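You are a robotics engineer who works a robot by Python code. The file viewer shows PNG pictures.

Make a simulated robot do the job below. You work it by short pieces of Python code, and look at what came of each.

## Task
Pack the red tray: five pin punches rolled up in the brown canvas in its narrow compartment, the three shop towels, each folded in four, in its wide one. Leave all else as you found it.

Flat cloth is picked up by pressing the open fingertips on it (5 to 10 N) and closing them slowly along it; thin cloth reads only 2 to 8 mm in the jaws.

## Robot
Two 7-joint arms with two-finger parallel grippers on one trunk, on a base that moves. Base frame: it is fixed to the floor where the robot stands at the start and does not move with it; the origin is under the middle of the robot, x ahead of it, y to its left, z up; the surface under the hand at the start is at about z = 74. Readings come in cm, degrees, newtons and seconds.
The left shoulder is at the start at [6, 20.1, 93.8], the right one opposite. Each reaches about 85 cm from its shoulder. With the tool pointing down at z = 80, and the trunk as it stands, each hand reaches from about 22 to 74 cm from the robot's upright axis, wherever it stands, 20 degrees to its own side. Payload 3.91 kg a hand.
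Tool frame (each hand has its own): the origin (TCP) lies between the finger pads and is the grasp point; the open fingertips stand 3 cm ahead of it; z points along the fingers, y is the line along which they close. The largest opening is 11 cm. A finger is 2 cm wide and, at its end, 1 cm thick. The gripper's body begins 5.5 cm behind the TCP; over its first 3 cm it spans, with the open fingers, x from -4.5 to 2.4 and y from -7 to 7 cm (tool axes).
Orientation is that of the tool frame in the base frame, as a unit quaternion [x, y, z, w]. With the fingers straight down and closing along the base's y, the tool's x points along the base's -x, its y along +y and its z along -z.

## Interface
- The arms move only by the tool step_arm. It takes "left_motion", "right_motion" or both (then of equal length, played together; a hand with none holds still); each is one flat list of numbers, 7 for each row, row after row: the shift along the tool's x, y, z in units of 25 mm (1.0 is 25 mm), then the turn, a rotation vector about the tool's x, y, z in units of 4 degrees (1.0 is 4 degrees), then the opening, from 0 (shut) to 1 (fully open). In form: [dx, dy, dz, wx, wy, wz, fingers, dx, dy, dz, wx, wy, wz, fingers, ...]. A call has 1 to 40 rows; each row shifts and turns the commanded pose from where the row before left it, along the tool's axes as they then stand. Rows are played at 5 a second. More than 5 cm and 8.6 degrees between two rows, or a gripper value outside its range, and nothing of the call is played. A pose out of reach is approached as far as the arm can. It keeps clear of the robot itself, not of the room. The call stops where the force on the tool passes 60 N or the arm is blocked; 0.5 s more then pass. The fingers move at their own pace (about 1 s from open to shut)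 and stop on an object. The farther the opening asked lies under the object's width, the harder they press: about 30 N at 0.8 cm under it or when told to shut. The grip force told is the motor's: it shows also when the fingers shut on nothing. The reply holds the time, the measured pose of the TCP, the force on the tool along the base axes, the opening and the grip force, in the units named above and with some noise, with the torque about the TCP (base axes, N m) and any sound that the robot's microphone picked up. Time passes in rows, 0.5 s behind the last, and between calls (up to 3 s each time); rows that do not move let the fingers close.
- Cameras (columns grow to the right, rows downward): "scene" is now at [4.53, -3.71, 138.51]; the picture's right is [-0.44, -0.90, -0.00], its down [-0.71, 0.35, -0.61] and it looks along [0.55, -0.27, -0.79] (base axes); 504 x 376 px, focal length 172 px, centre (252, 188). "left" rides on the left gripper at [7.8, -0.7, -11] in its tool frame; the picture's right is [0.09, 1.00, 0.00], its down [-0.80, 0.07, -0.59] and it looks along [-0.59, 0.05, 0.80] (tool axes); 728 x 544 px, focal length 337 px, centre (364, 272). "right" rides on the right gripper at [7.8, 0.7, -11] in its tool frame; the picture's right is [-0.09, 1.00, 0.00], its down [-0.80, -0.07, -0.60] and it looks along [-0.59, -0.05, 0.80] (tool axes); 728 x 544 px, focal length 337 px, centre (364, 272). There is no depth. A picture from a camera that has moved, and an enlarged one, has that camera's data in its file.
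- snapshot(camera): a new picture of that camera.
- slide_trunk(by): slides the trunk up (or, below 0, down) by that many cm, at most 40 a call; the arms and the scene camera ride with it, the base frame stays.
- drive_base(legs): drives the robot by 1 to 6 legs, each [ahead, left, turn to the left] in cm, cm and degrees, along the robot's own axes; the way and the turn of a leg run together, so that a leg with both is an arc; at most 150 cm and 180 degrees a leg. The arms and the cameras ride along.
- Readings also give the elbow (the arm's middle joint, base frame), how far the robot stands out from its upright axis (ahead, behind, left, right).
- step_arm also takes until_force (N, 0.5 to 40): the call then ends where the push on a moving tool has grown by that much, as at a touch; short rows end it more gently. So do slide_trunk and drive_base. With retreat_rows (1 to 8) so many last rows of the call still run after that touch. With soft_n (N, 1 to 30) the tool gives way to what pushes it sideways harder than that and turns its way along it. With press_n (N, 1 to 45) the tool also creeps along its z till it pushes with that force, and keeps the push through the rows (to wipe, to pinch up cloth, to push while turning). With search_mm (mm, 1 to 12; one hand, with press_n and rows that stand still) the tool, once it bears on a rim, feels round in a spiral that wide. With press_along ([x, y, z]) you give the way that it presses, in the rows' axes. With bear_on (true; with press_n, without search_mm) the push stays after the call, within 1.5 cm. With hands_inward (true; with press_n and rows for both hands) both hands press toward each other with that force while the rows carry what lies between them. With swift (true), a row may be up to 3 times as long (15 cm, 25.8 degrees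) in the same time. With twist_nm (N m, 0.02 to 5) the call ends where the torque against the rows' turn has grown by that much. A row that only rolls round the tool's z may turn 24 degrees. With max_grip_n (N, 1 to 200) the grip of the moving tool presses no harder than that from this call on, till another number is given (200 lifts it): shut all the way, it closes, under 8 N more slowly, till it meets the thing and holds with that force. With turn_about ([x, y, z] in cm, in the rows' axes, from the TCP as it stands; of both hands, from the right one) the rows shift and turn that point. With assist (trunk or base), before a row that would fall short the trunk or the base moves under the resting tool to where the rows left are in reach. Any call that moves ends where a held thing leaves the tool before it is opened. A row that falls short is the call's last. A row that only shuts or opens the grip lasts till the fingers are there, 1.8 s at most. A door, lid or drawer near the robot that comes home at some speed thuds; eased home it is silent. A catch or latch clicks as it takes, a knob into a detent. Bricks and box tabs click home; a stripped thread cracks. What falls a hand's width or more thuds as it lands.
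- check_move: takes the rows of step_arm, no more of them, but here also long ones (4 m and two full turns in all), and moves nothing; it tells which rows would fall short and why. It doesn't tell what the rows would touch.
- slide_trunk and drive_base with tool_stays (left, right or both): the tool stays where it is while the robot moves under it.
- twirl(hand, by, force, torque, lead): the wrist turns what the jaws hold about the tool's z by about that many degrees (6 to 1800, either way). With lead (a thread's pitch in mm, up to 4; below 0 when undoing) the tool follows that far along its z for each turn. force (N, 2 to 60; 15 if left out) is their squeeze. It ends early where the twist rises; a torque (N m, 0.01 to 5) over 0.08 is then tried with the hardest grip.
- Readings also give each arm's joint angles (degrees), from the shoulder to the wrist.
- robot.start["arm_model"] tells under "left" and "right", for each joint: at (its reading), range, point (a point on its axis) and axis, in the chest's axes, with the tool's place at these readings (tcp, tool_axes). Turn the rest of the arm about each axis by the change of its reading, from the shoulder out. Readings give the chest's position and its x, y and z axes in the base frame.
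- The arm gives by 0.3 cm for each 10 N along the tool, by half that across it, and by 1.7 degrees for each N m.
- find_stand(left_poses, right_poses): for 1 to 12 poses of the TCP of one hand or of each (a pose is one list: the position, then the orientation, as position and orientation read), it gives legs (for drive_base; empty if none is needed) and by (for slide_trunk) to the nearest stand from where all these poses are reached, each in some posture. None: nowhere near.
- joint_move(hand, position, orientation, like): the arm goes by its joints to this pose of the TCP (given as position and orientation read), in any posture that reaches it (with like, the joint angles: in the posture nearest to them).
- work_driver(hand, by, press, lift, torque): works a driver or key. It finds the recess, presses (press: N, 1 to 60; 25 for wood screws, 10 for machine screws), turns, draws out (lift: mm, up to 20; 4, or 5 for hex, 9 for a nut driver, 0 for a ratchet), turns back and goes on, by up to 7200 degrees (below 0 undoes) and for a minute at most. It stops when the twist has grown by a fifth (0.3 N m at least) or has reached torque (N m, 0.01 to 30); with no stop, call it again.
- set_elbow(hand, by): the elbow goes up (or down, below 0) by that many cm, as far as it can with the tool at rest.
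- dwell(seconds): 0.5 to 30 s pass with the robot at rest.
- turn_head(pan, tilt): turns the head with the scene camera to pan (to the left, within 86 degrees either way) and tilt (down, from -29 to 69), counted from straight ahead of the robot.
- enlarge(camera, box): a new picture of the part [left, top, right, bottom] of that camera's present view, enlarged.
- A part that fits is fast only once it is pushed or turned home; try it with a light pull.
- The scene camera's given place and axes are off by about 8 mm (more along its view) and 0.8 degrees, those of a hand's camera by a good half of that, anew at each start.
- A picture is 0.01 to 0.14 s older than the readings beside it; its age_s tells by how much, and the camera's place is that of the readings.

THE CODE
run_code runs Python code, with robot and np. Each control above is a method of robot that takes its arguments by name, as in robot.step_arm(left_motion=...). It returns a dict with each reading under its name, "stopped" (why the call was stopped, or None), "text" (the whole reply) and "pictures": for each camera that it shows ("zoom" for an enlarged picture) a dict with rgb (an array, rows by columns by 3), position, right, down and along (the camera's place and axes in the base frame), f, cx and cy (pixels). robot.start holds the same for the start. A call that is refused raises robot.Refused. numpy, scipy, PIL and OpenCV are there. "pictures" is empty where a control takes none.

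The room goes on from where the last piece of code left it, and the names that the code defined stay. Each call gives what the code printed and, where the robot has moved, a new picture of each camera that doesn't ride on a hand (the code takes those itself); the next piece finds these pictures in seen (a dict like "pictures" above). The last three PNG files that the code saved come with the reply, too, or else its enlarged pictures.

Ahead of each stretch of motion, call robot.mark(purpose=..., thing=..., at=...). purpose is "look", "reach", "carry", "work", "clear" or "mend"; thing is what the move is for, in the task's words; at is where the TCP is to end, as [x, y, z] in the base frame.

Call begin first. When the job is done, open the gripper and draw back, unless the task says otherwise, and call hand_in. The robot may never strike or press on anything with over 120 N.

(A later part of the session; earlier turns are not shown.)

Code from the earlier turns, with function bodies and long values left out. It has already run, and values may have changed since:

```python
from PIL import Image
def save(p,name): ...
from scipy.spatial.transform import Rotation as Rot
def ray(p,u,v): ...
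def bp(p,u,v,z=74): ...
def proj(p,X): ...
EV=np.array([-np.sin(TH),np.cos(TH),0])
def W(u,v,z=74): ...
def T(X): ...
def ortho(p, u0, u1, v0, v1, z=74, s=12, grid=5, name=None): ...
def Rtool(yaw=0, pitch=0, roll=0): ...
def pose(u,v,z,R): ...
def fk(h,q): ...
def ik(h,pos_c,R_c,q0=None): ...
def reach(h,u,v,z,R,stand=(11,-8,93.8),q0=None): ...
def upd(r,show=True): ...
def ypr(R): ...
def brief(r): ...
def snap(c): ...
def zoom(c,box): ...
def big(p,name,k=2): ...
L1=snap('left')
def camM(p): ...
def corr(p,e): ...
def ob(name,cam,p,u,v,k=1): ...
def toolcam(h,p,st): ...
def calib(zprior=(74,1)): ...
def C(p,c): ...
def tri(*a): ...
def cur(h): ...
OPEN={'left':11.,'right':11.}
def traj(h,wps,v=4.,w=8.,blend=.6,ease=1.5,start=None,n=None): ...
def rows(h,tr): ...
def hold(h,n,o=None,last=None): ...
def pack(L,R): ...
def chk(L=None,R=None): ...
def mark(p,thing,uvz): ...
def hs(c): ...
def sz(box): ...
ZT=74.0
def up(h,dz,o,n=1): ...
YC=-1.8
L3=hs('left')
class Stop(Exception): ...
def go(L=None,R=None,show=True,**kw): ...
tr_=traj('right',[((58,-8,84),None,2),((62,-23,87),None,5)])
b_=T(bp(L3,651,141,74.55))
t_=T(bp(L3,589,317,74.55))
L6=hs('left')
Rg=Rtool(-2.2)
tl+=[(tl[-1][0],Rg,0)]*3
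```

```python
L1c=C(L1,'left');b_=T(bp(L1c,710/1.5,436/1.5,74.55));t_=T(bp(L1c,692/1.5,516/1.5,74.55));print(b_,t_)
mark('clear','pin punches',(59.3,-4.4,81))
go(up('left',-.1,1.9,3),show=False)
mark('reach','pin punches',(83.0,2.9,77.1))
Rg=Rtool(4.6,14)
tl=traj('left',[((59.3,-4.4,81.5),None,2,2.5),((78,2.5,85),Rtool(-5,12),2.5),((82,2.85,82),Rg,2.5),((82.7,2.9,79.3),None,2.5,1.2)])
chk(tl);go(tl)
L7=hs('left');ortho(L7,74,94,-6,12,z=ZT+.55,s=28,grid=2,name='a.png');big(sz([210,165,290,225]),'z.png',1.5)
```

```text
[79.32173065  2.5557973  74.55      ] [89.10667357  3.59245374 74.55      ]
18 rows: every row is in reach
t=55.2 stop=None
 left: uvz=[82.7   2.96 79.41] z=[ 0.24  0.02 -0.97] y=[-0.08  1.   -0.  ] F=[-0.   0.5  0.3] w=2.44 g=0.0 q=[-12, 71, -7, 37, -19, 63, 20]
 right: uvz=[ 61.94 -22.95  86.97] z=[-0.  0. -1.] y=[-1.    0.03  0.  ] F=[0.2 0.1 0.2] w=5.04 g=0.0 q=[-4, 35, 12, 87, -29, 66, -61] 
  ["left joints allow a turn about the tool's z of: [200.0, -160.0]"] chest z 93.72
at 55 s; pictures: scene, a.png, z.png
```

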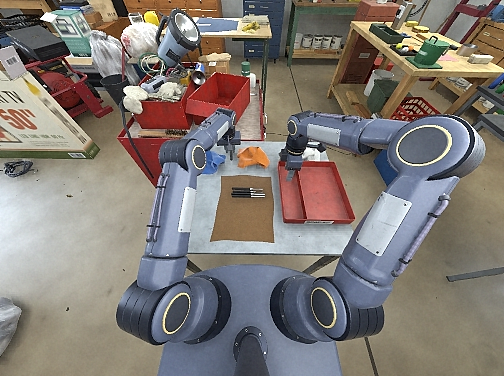

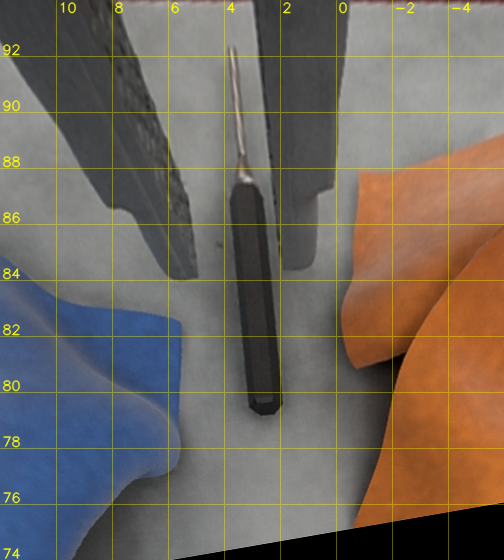

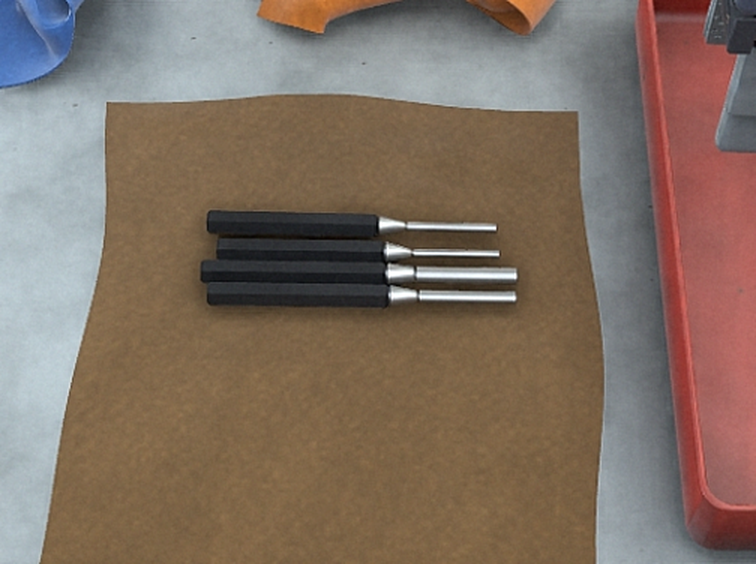

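```python
r=go(traj('left',[((82.95,2.95,77.7),None,2.4,.6),((83.0,2.95,76.7),None,2.4,.25)],blend=0,ease=0),until_force=3.5)
go(up('left',0.02,0,3),max_grip_n=14)
Zs=sz([210,165,290,225]);ortho(Zs,50,74,-20,10,z=ZT+.7,s=28,grid=2,name='a.png')
big(zoom('left',[280,40,460,330]),'c.png',1)
```

```text
t=57.4 stop=stopped in row 7 (left hand): the force on the tool changed by as much as was asked; the commanded pose now lies on the row's line, as far along as the tool got
 left: uvz=[82.99  2.95 77.14] z=[ 0.24  0.02 -0.97] y=[-0.08  1.   -0.  ] F=[-0.1  0.4 -0.3] w=2.48 g=0.1 q=[-12, 73, -7, 36, -19, 62, 20]
 right: uvz=[ 61.95 -22.95  86.97] z=[-0.  0. -1.] y=[-1.    0.03  0.  ] F=[ 0.1  0.2 -0.1] w=5.04 g=0.1 q=[-4, 35, 12, 87, -29, 66, -61] 
  ["left joints allow a turn about the tool's z of: [200.0, -160.0]", "stopped in row 7 (left hand): the force on the tool changed by as much as was asked; the commanded pose now lies on the row's line, as far along as the tool got"] chest z 93.72
t=59.2 stop=None
 left: uvz=[82.97  2.9  77.14] z=[ 0.24  0.02 -0.97] y=[-0.08  1.    0.  ] F=[ 0.4  0.4 -0.4] w=1.16 g=12.8 q=[-12, 73, -7, 36, -19, 61, 20]
 right: uvz=[ 61.95 -22.95  86.97] z=[-0.  0. -1.] y=[-1.    0.03  0.  ] F=[ 0.1  0.1 -0.1] w=5.04 g=0.1 q=[-4, 35, 12, 87, -29, 66, -61] 
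  ["left joints allow a turn about the tool's z of: [200.0, -160.0]"] chest z 93.72
at 59 s; pictures: scene, a.png, c.png
```

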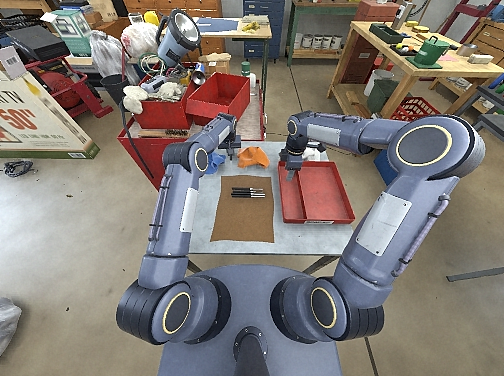

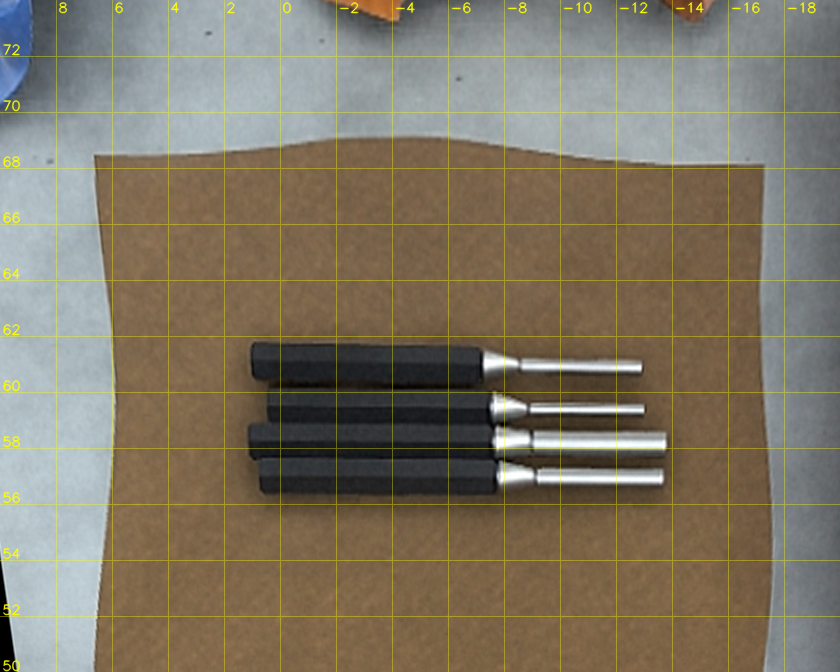

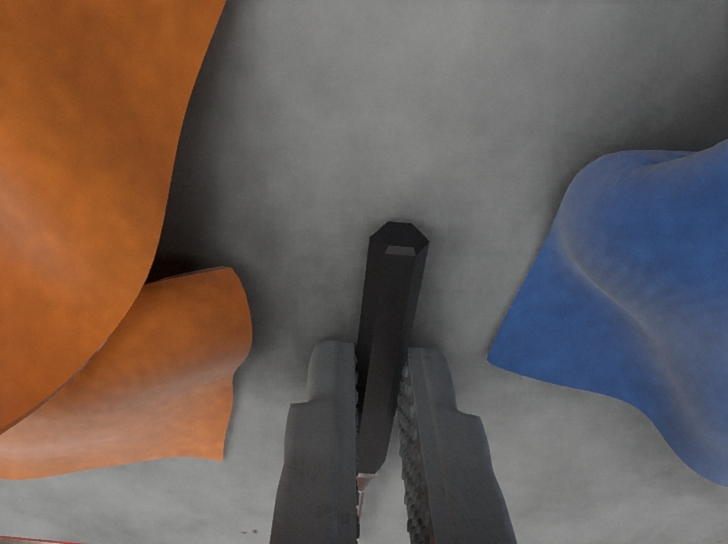

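```python
mark('carry','pin punches',(58.95,-3.1,78.35))
go(traj('left',[((82.5,2.9,80),None,0,2),((72,2,83),Rtool(-20,14),0),((59,-3.1,81),Rtool(-90+YC+.8,14),0),((58.95,-3.1,78.9),None,0,1)]),show=False)
r=go(traj('left',[((58.95,-3.1,78.1),None,0,.2)],blend=0,ease=0),until_force=3)
big(zoom('left',[280,40,460,330]),'c.png',1)
```

```text
t=64.8 stop=stopped in row 5 (left hand): the force on the tool changed by as much as was asked; the commanded pose now lies on the row's line, as far along as the tool got
 left: uvz=[58.91 -3.07 78.29] z=[-0.01 -0.24 -0.97] y=[ 1.   -0.02 -0.  ] F=[0.  0.4 0.9] w=1.16 g=12.1 q=[-1, 45, 20, 96, -28, 46, -55]
 right: uvz=[ 61.95 -22.94  86.97] z=[-0.  0. -1.] y=[-1.    0.03  0.  ] F=[ 0.1  0.1 -0.1] w=5.04 g=0.0 q=[-4, 35, 12, 87, -29, 66, -61] 
  ["left joints allow a turn about the tool's z of: [140.0, -290.0]", "stopped in row 5 (left hand): the force on the tool changed by as much as was asked; the commanded pose now lies on the row's line, as far along as the tool got"] chest z 93.72
at 65 s; pictures: scene, c.png
```

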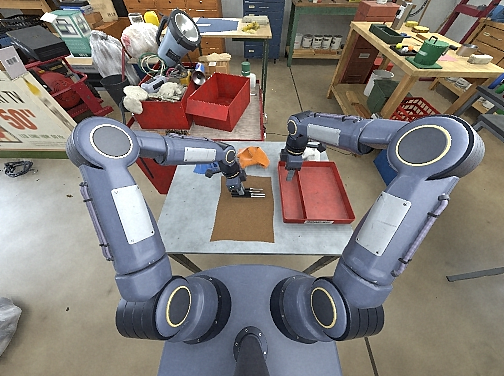

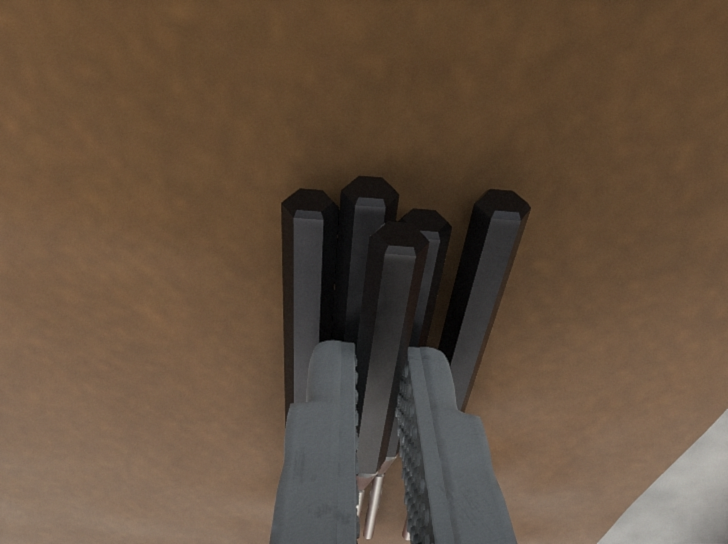

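```python
mark('clear','pin punches',(58.9,-3,81))
go(up('left',0,1.9,3),show=False)
RL=Rtool(-90+YC);RR=Rtool(90+YC)
mark('reach','brown canvas',(66.4,1.5,77.1))
tl=traj('left',[((58.9,-2.6,81),None,2,2),((65.5,1.5,82),RL,4),((66.4,1.5,79),RL,4,1.5)])
tr_=traj('right',[((65.5,-13.5,84),RR,4),((66.1,-12.3,79),RR,4,1.5)])
chk(tl,tr_);go(tl,tr_)
L8=hs('left');R8=hs('right')
a=ortho(L8,52,74,-10,12,z=ZT+.1,s=28,grid=2);b=ortho(R8,52,74,-22,0,z=ZT+.1,s=28,grid=2)
Image.fromarray(np.hstack([a,b])).save('a.png');big(sz([205,150,305,225]),'z.png',1.5)
```

```text
8 rows: every row is in reach
t=68.1 stop=None
 left: uvz=[66.38  1.56 79.05] z=[ 0. -0. -1.] y=[ 1.   -0.03  0.  ] F=[0.2 0.5 0.1] w=4.04 g=0.0 q=[-6, 52, 14, 77, -35, 62, -58]
 right: uvz=[ 66.11 -12.26  78.99] z=[-0. -0. -1.] y=[-1.    0.03  0.  ] F=[ 0.2  0.5 -0.1] w=3.92 g=0.1 q=[-13, 55, 10, 74, -31, 62, -51] 
  ["left joints allow a turn about the tool's z of: [130.0, -280.0]", "right joints allow a turn about the tool's z of: [270.0, -130.0]"] chest z 93.72
at 68 s; pictures: scene, a.png, z.png
```

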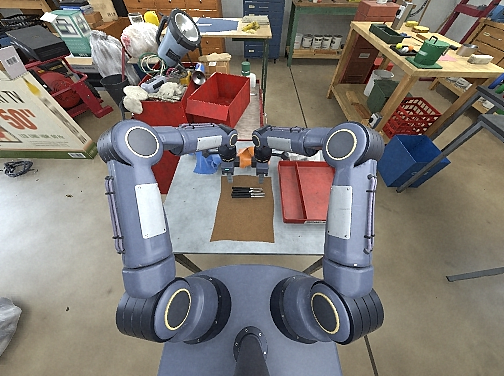

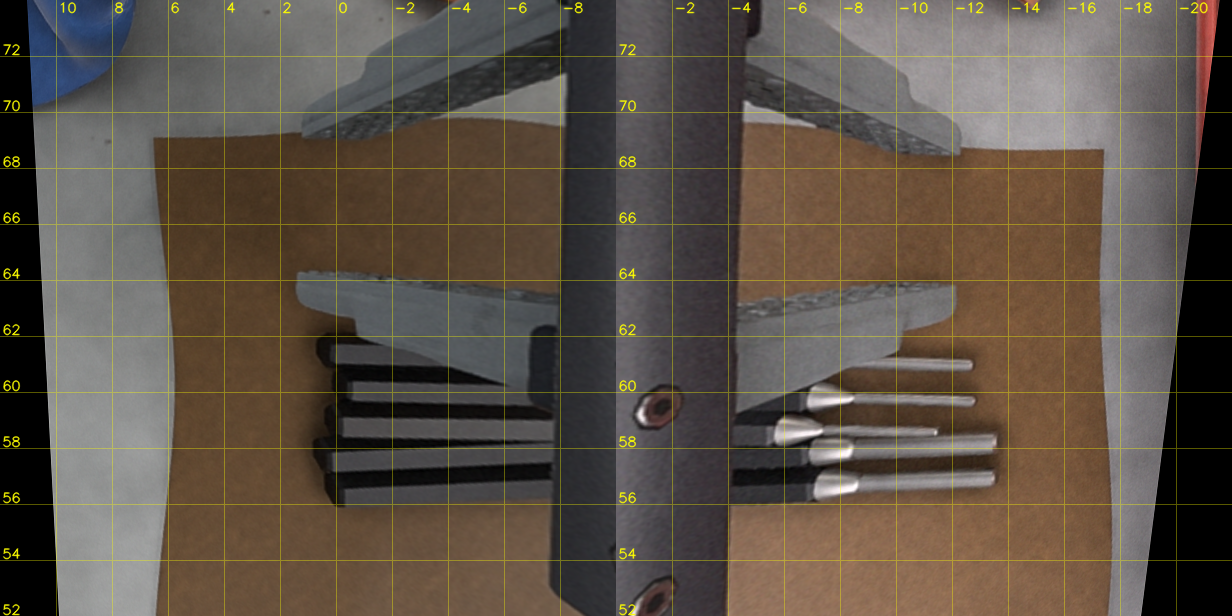

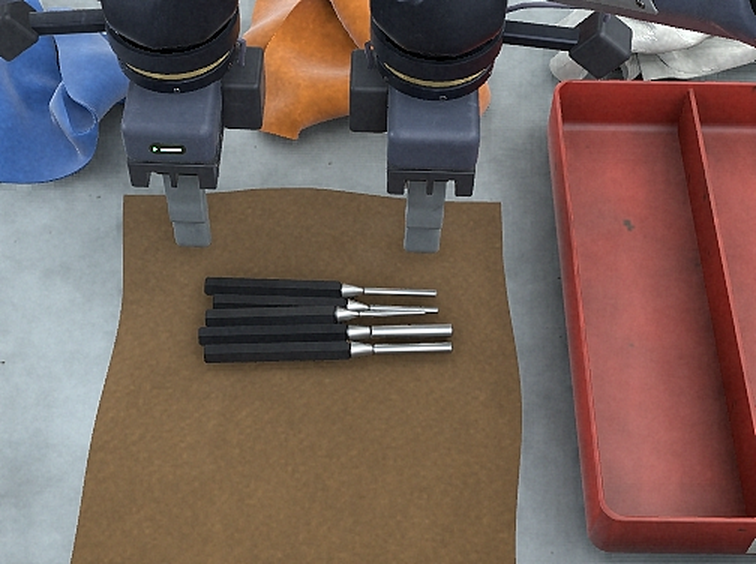

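```python
go(traj('left',[((66.6,1.5,77.2),RL,4,1)]),traj('right',[((66.2,-12.3,77.2),RR,4,1)]),show=False)
def pinch_rows(h,shift=(0,0,0),step=.5,pre=3,post=2):
    p,R=cur(h);w=OPEN[h];n=int(np.ceil(w/step));sh=np.array(shift,float)
    return [(p,R,w)]*pre+[(p+sh*(i/n),R,w*(1-i/n)) for i in range(1,n+1)]+[(p+sh,R,0)]*post
mark('work','brown canvas',(64.6,1.5,77.1))
r=go(pinch_rows('left',(-1.8,0,0)),pinch_rows('right',(-1.8,0,0)),press_n=7,max_grip_n=30)
a=zoom('left',[250,100,490,330]);b=zoom('right',[250,100,490,330]);Image.fromarray(np.hstack([a['rgb'],b['rgb']])).save('b.png');big(sz([205,150,305,225]),'z.png',1.5)
```

```text
t=72.1 stop=None
 left: uvz=[65.04  1.35 77.11] z=[ 0.01  0.   -1.  ] y=[ 1.   -0.03  0.01] F=[ 2.4 -0.7  6.4] w=0.16 g=30.2 q=[-6, 52, 13, 81, -36, 58, -55]
 right: uvz=[ 64.56 -12.28  77.11] z=[ 0.01  0.   -1.  ] y=[-1.    0.03 -0.01] F=[1.9 1.4 7.1] w=0.2 g=29.8 q=[-13, 54, 10, 80, -32, 57, -49] 
  ["left joints allow a turn about the tool's z of: [130.0, -290.0]", "right joints allow a turn about the tool's z of: [280.0, -140.0]"] chest z 93.73
at 72 s; pictures: scene, b.png, z.png
```

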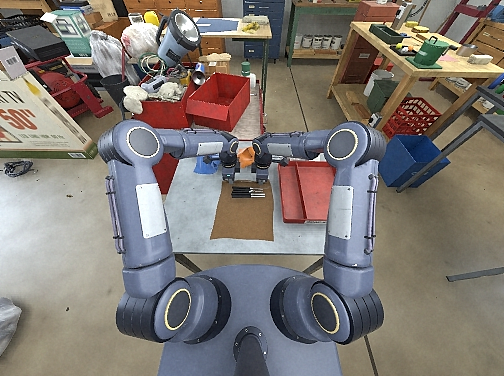

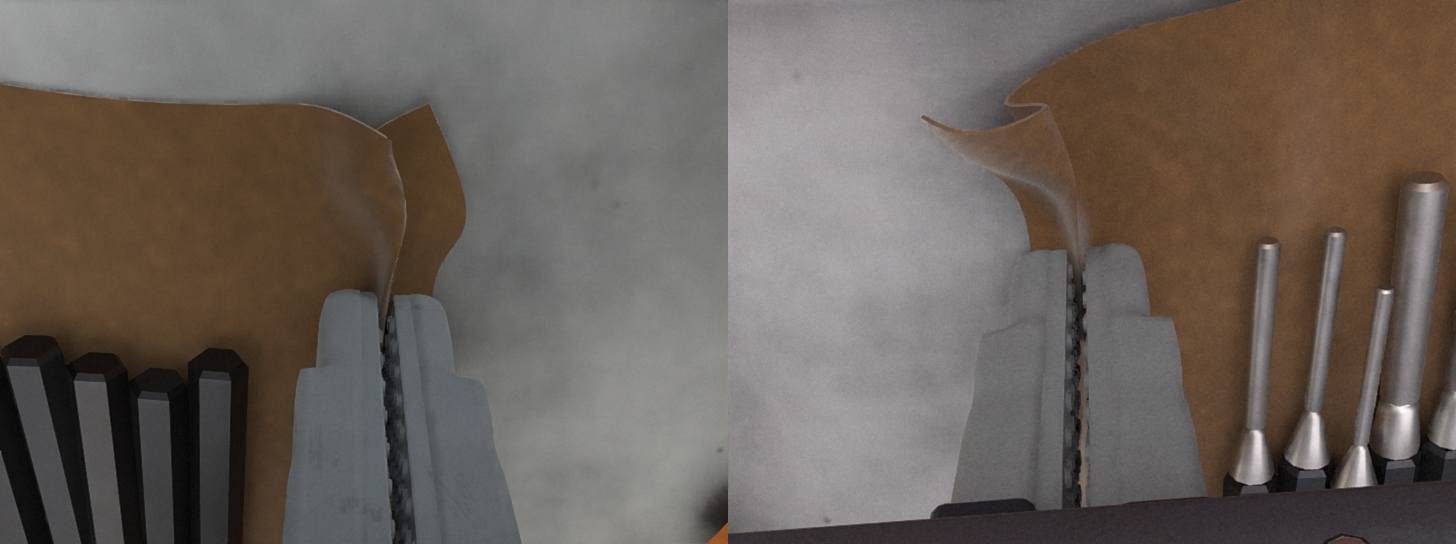

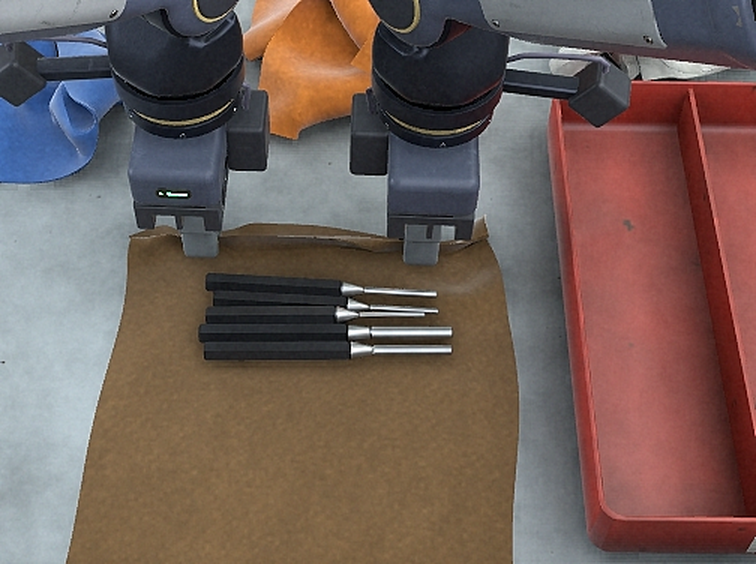

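```python
def tilt(R,a,yaw=None):
    ax=Rot.from_euler('z',YC if yaw is None else yaw,degrees=True).apply(EV)
    return Rot.from_rotvec(-ax*np.radians(a))*R
def zt_(R): return T(R.apply([0,0,1]))
def tip(u,v,h,R,o=0,sp=None,d=3.):
    p=np.array([u,v,ZT+h])-d*zt_(R);return (p,R,o) if sp is None else (p,R,o,sp)
def arc(R,v,du,pts): return [tip(u+du,v+(64.8-u)*.03,h,tilt(R,a)) for u,h,a in pts]
pts=[(64.2,1.8,6),(62,3.5,18),(59,4.2,32),(56.3,3.6,45)]
tl=traj('left',arc(RL,1.4,.2,pts),v=1.,w=5,n=15);tr_=traj('right',arc(RR,-12.3,-.2,pts),v=1.,w=5,n=15)
chk(tl,tr_)
mark('work','brown canvas',tl[-1][0])
go(tl,tr_)
def look2(box=[200,60,530,340],sbox=[205,150,305,225]):
    a=zoom('left',box);b=zoom('right',box);Image.fromarray(np.hstack([a['rgb'],b['rgb']])).save('b.png');big(sz(sbox),'z.png',1.5)
look2()
```

```text
15 rows: every row is in reach
t=75.6 stop=None
 left: uvz=[54.21  1.8  79.42] z=[ 0.7  -0.02 -0.71] y=[ 0.71 -0.02  0.7 ] F=[ 0.7 -0.  -0.1] w=0.16 g=29.8 q=[-31, 36, -10, 135, -136, 36, 59]
 right: uvz=[ 53.83 -11.98  79.5 ] z=[ 0.7  -0.02 -0.72] y=[-0.72  0.02 -0.7 ] F=[ 0.2  1.1 -0.5] w=0.2 g=29.4 q=[-57, 44, -26, 130, -122, 28, 65] 
  ["left joints allow a turn about the tool's z of: [270.0, -200.0]", "right joints allow a turn about the tool's z of: [120.0, -290.0]"] chest z 93.77
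at 76 s; pictures: scene, b.png, z.png
```

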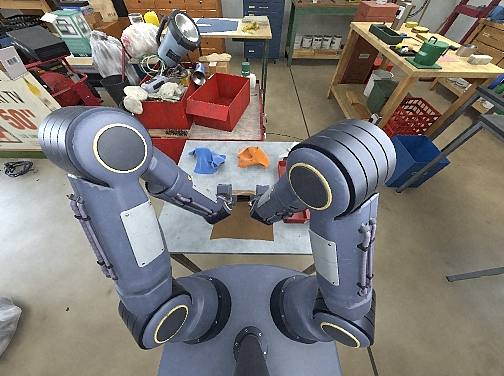

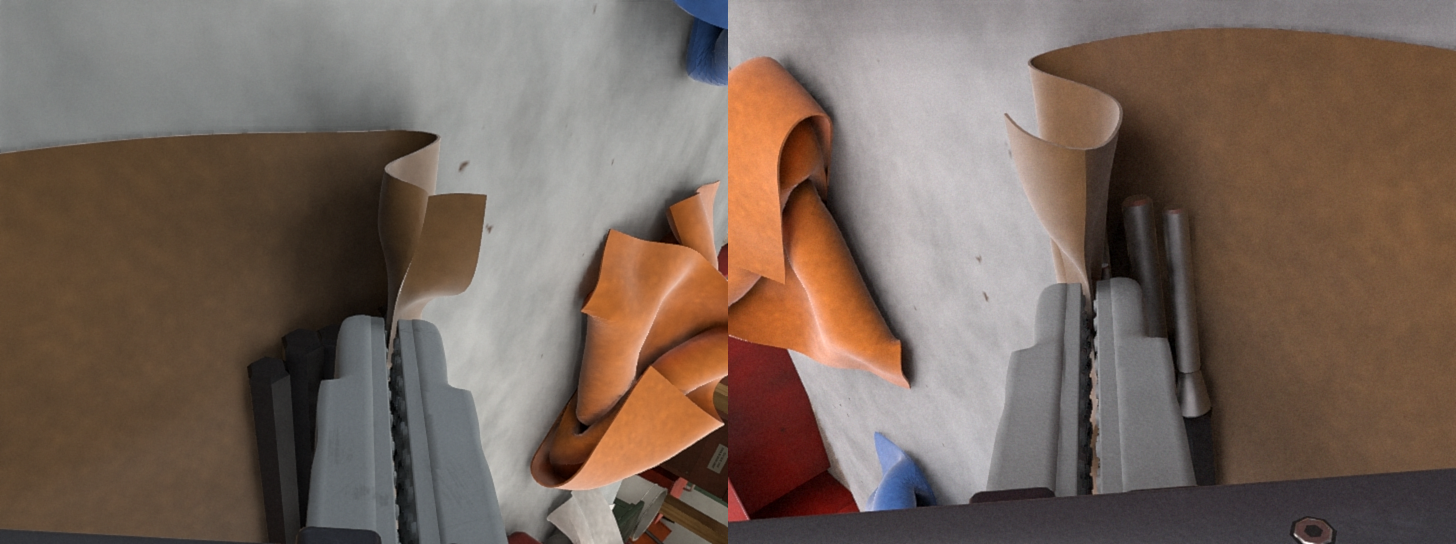

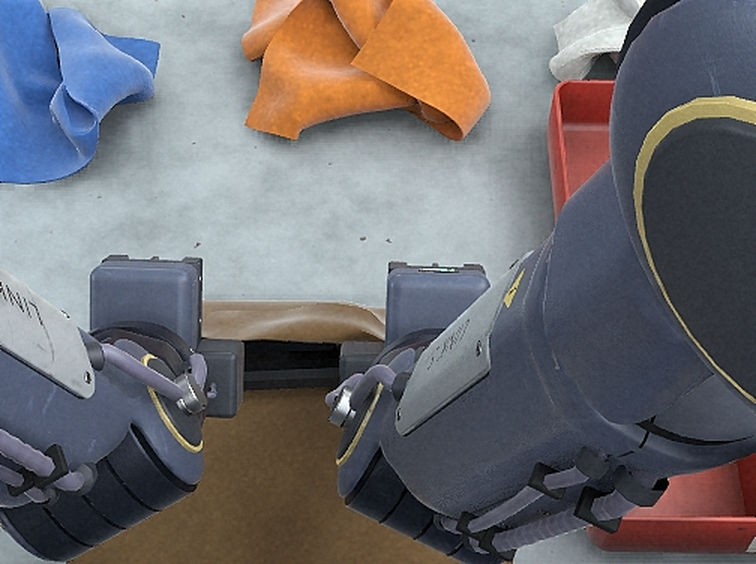

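```python
L9=hs('left');R9=hs('right')
a=ortho(L9,48,66,-8,10,z=ZT+.7,s=32,grid=2);b=ortho(R9,48,66,-20,-2,z=ZT+.7,s=32,grid=2)
Image.fromarray(np.hstack([a,b])).save('a.png')
ortho(sz([215,170,285,222]),44,66,-20,10,z=ZT+.7,s=28,grid=2,name='z.png');
```

```text
at 76 s; pictures: a.png, z.png
```

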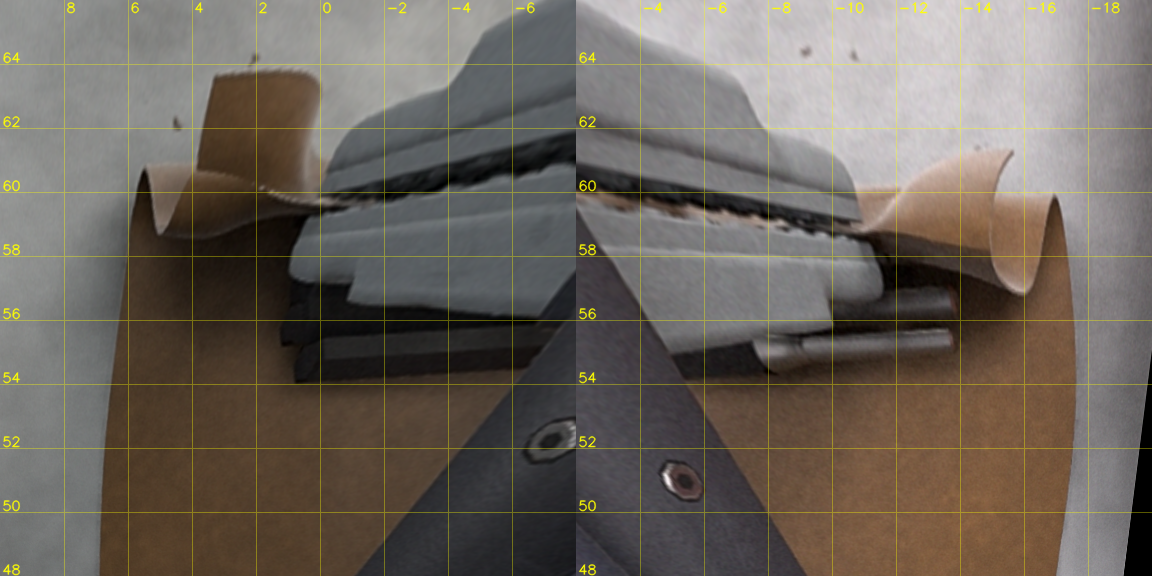

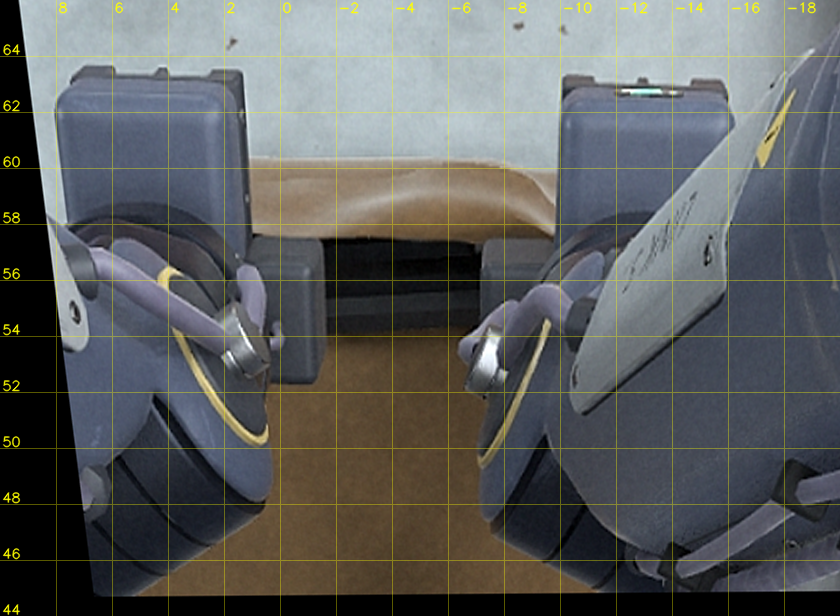

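```python
def rel(R,v,du):
    R2=tilt(R,46);a=tip(55.3+du,v+.28,3.0,R2)
    n=T(np.array(W(0,0,0))+0)  # unused
    upn=np.array([np.cos(np.radians(46)),0,np.sin(np.radians(46))])
    return [(a[0],R2,0,.6),(a[0]+upn*1.4-zt_(R2)*.8,R2,3.0,.5),(a[0]+upn*1.4-zt_(R2)*3.0,R2,3.0,.8)]
mark('clear','brown canvas',rel(RL,1.4,.2)[-1][0])
go(traj('left',rel(RL,1.4,.2),blend=.3),traj('right',rel(RR,-12.3,-.2),blend=.3))
look2()
```

```text
t=78.2 stop=None
 left: uvz=[52.13  1.89 82.16] z=[ 0.72 -0.03 -0.69] y=[ 0.69 -0.02  0.72] F=[-0.1  0.4  0.2] w=2.92 g=0.1 q=[-35, 29, -9, 139, -131, 37, 55]
 right: uvz=[ 51.79 -11.83  82.18] z=[ 0.72 -0.03 -0.7 ] y=[-0.69  0.02 -0.72] F=[ 0.2  0.5 -0.4] w=3.12 g=0.1 q=[-64, 40, -28, 133, -113, 30, 59] 
  ["left joints allow a turn about the tool's z of: [270.0, -130.0]", "right joints allow a turn about the tool's z of: [120.0, -290.0]"] chest z 93.76
at 78 s; pictures: scene, b.png, z.png
```

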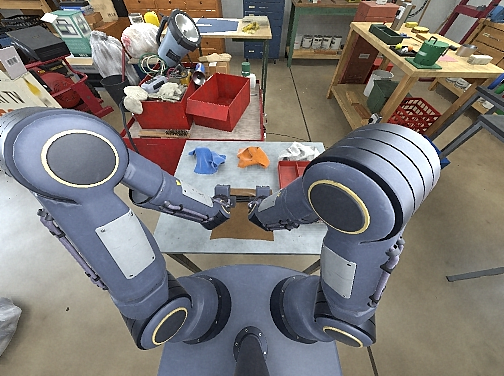

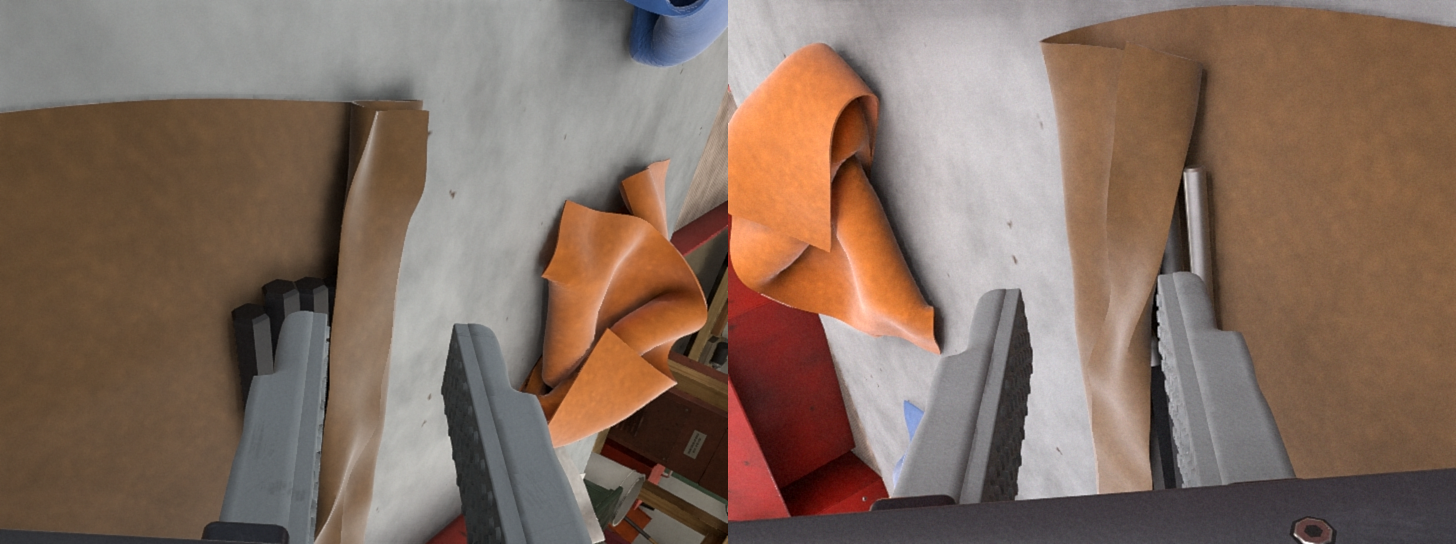

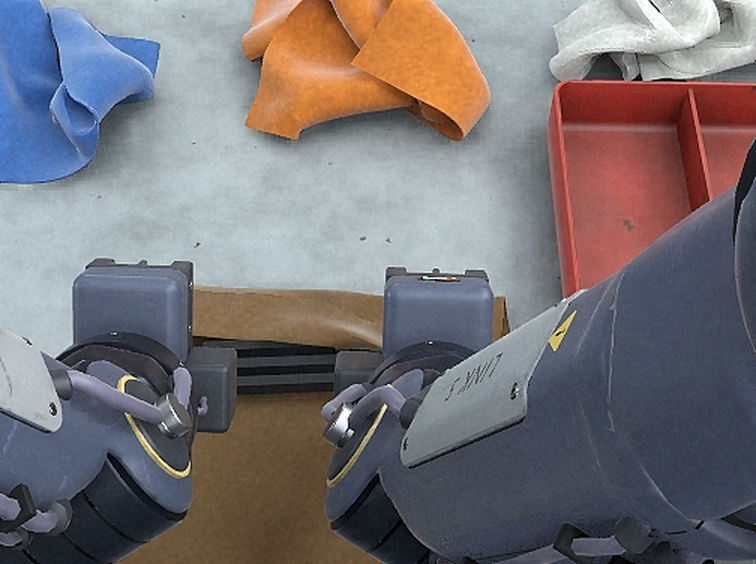

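```python
L10=hs('left');R10=hs('right')
a=zoom('left',[300,70,460,250]);b=zoom('right',[300,50,460,250])
Image.fromarray(np.hstack([a['rgb'],b['rgb']])).save('b.png')
Image.fromarray(np.hstack([L10['rgb'],R10['rgb']])).save('c.png')
a=ortho(L10,48,66,-10,10,z=ZT+1.2,s=32,grid=2);b=ortho(R10,48,66,-20,0,z=ZT+1.2,s=32,grid=2)
Image.fromarray(np.hstack([a,b])).save('a.png')
```

```text
at 78 s; pictures: b.png, c.png, a.png
```

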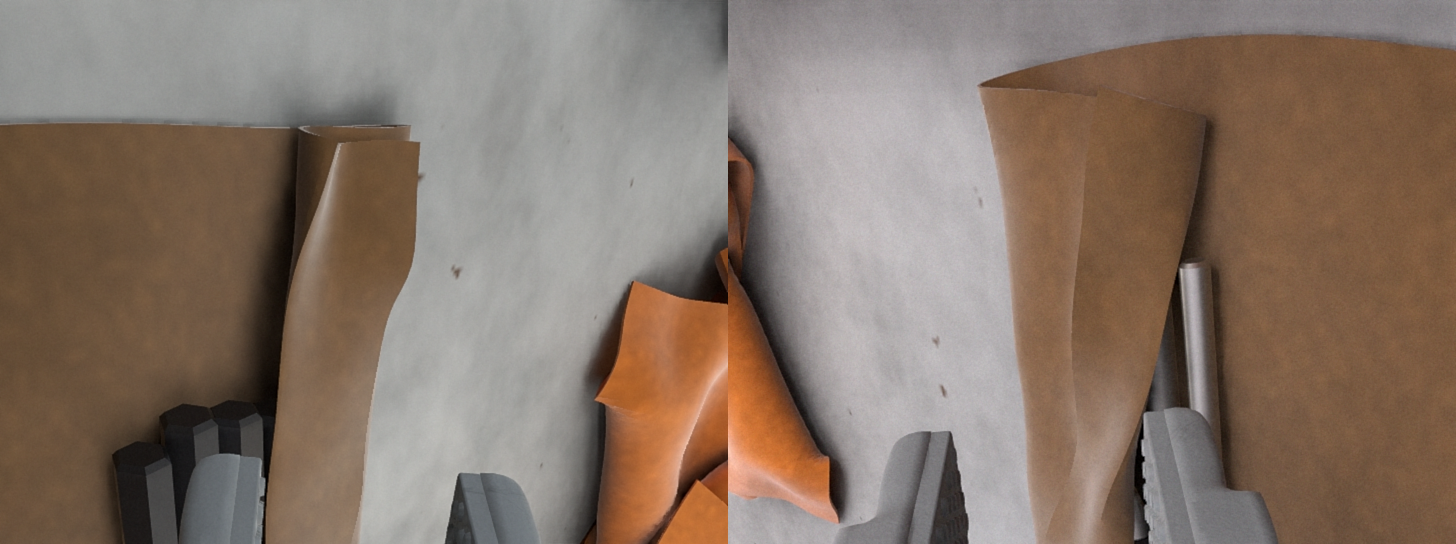

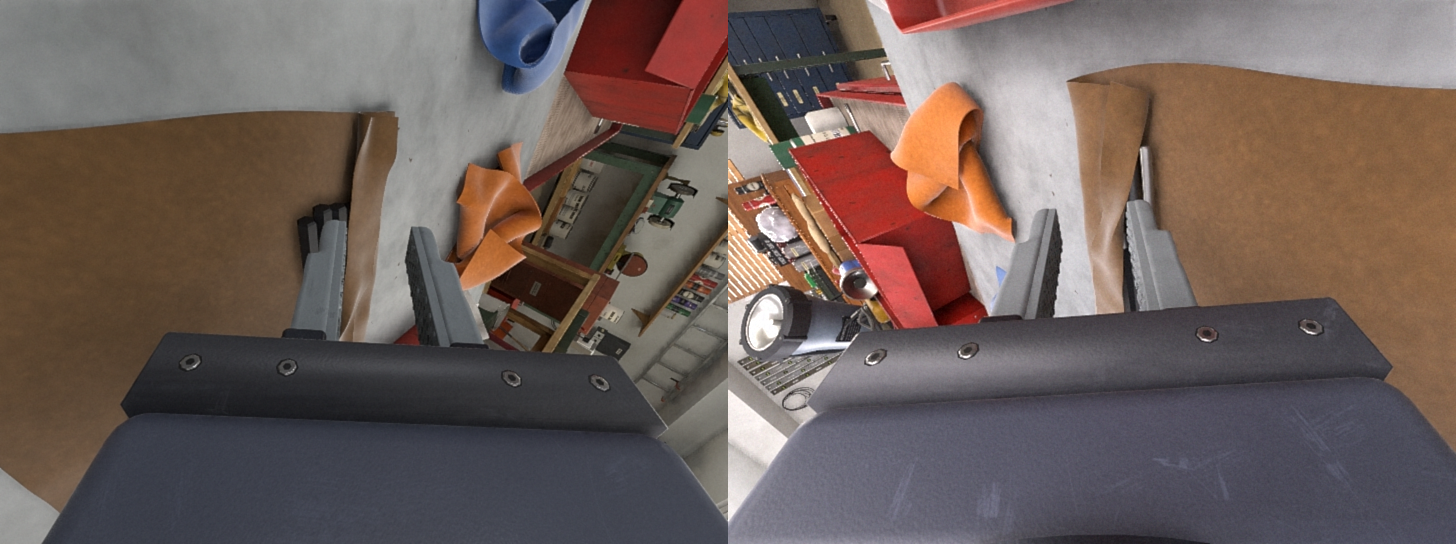

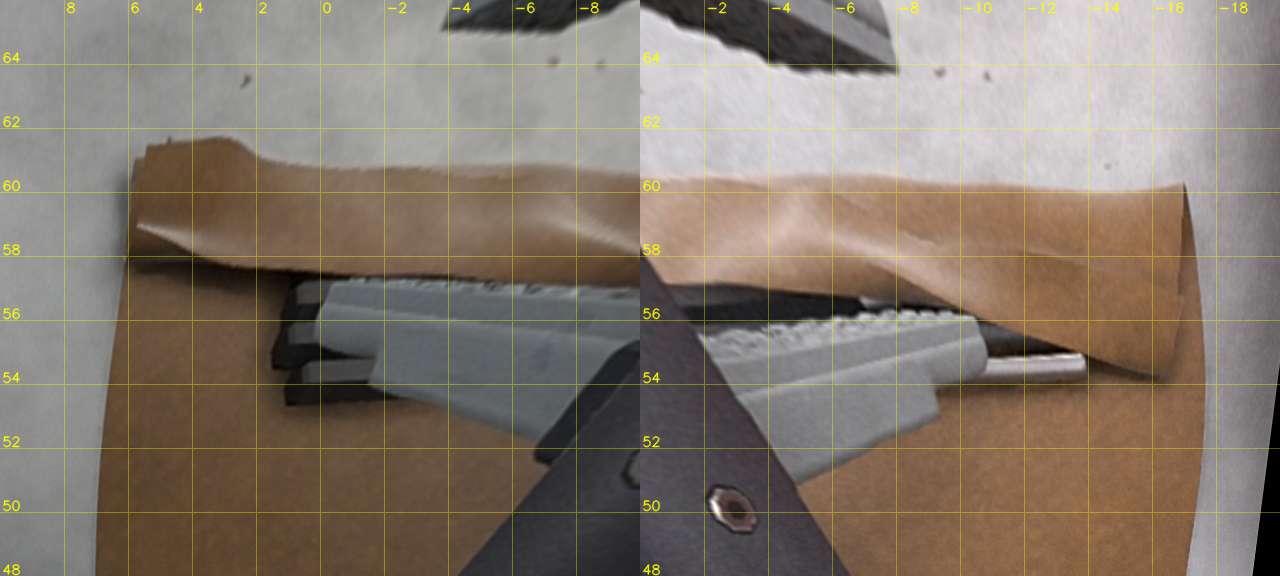

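```python
RL2=Rtool(-90+YC,15);RR2=Rtool(90+YC,15)
tl=traj('left',[tip(56.5,1.2,5,tilt(RL2,20),0),tip(59.2,.1,3.5,RL2,0),tip(59.2,.1,2.0,RL2,0,.8)])
tr_=traj('right',[tip(56,-9.5,5,tilt(RR2,20),0),tip(58.8,-7,3.5,RR2,0),tip(58.8,-7,2.0,RR2,0,.8)])
chk(tl,tr_)
mark('reach','brown canvas',tl[-1][0])
go(tl,tr_)
look2([220,100,520,340])
```

```text
10 rows: every row is in reach
t=80.7 stop=None
 left: uvz=[59.22  0.77 78.88] z=[-0.01 -0.25 -0.97] y=[ 1.   -0.03 -0.  ] F=[ 0.8  0.2 -0.2] w=0.0 g=23.2 q=[-49, 59, -61, 97, -128, -59, 60]
 right: uvz=[58.78 -7.83 78.92] z=[ 0.01  0.26 -0.97] y=[-1.    0.04 -0.  ] F=[-0.   0.1 -0.2] w=0.0 g=23.3 q=[-6, 48, 21, 94, -29, 45, -46] 
  ["left joints allow a turn about the tool's z of: [250.0, -120.0]", "right joints allow a turn about the tool's z of: [260.0, -150.0]"] chest z 93.74
at 81 s; pictures: scene, b.png, z.png
```

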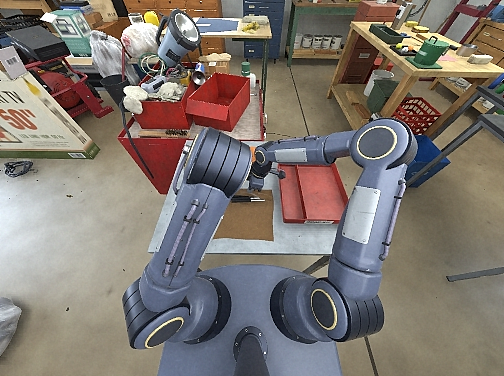

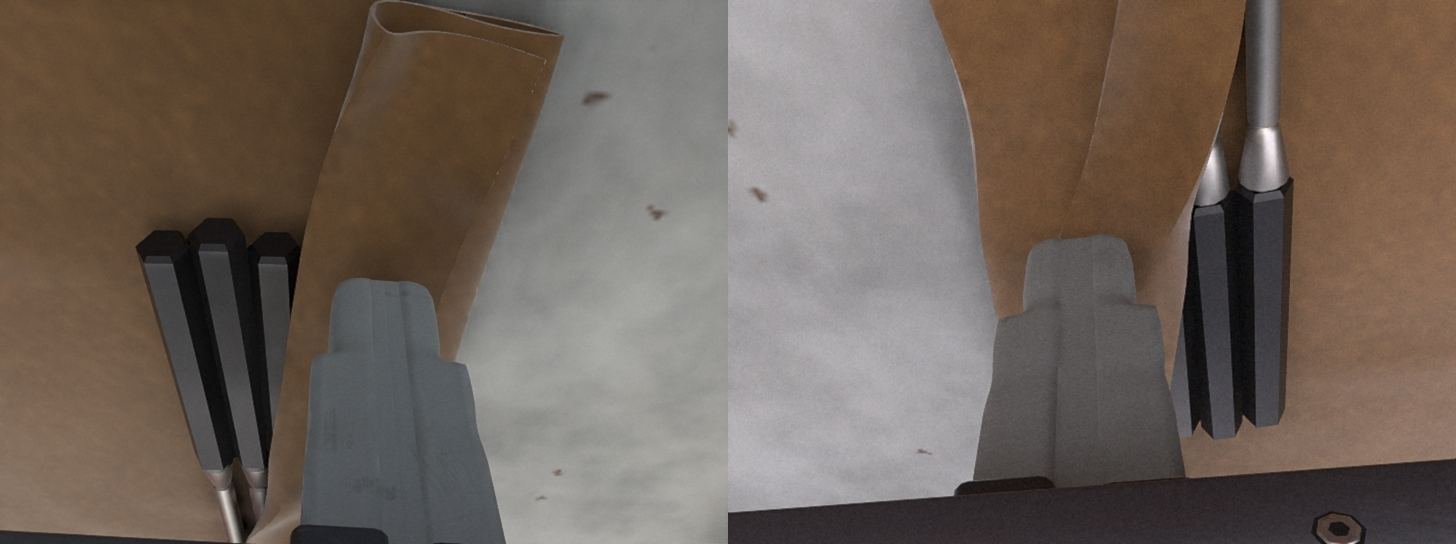

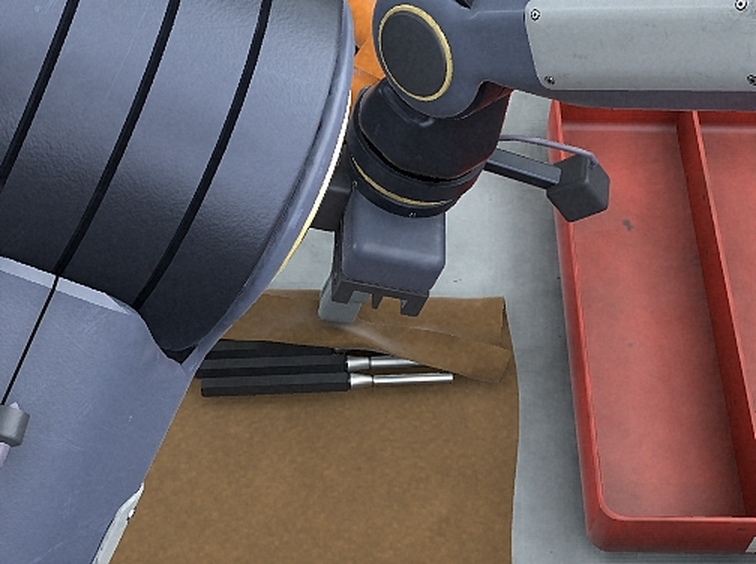

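```python
go(traj('left',[tip(59.2,.1,1.65,RL2,0,.4)],ease=0),traj('right',[tip(58.2,-7,1.65,RR2,0,.4)],ease=0),show=False)
def stroke(h,d,n,pre=3,o=0):
    p,R=cur(h);d=np.array(d,float);return [(p,R,o)]*pre+[(p+d*i/n,R,o) for i in range(1,n+1)]
mark('work','brown canvas',(53.7,1,78.3))
r=go(stroke('left',(-5.5,.17,0),10),stroke('right',(-5.5,.17,0),10),press_n=3.5)
look2([200,20,540,340],[205,165,305,245])
```

```text
t=84.7 stop=None
 left: uvz=[53.71  0.99 78.24] z=[-0.   -0.26 -0.97] y=[ 1.   -0.04  0.01] F=[1.2 0.4 2.4] w=0.0 g=23.2 q=[-54, 54, -61, 109, -126, -53, 55]
 right: uvz=[52.73 -7.48 78.04] z=[ 0.    0.26 -0.97] y=[-1.    0.03  0.  ] F=[0.9 0.1 1.2] w=0.0 g=23.4 q=[-9, 43, 19, 106, -30, 38, -40] 
  ["left joints allow a turn about the tool's z of: [250.0, -130.0]", "right joints allow a turn about the tool's z of: [260.0, -160.0]"] chest z 93.73
at 85 s; pictures: scene, b.png, z.png
```

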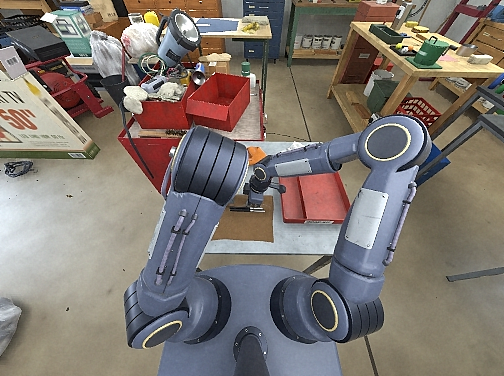

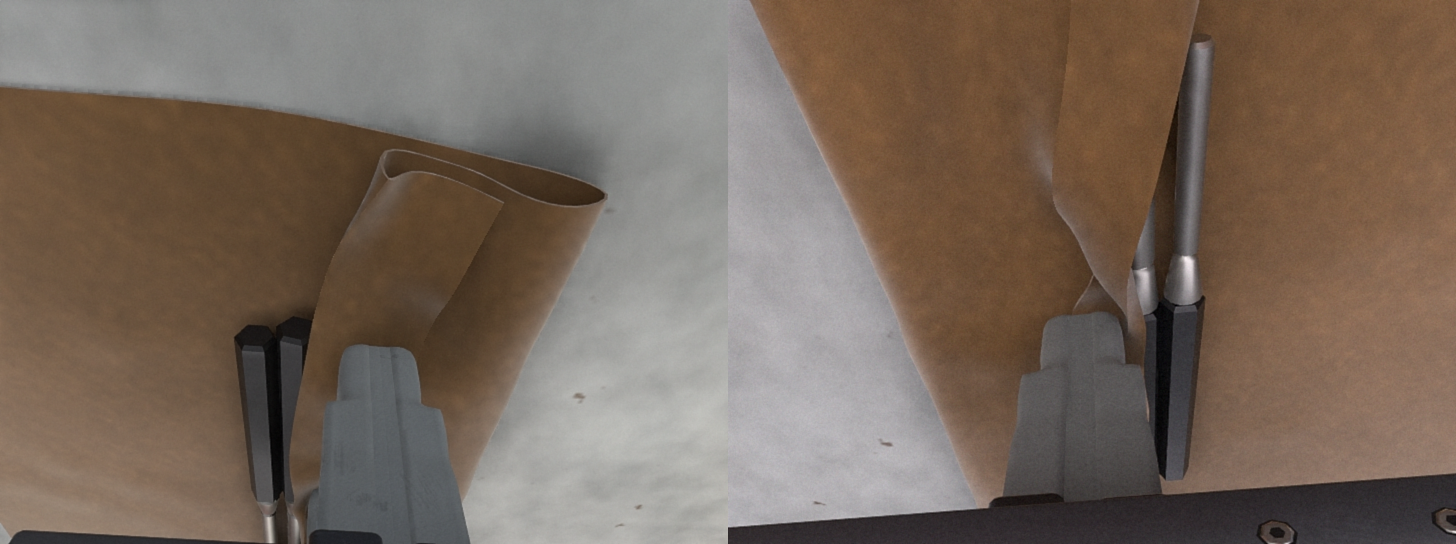

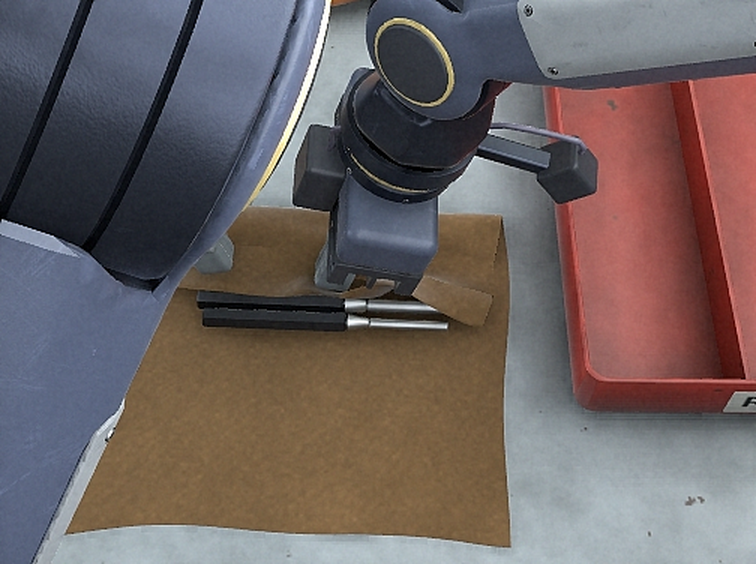

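```python
def maps(u0,u1,h=.7,s=30,v0=-20,v1=10):
    Lx=hs('left');Rx=hs('right');vm=(v0+v1)/2
    a=ortho(Lx,u0,u1,vm-2,v1,z=ZT+h,s=s,grid=2);b=ortho(Rx,u0,u1,v0,vm+2,z=ZT+h,s=s,grid=2)
    Image.fromarray(np.hstack([a,b])).save('a.png')
    ortho(sz([205,175,295,250]),u0,u1,v0,v1,z=ZT+h,s=s,grid=2,name='z.png');return Lx,Rx
maps(34,62);
```

```text
at 85 s; pictures: a.png, z.png
```

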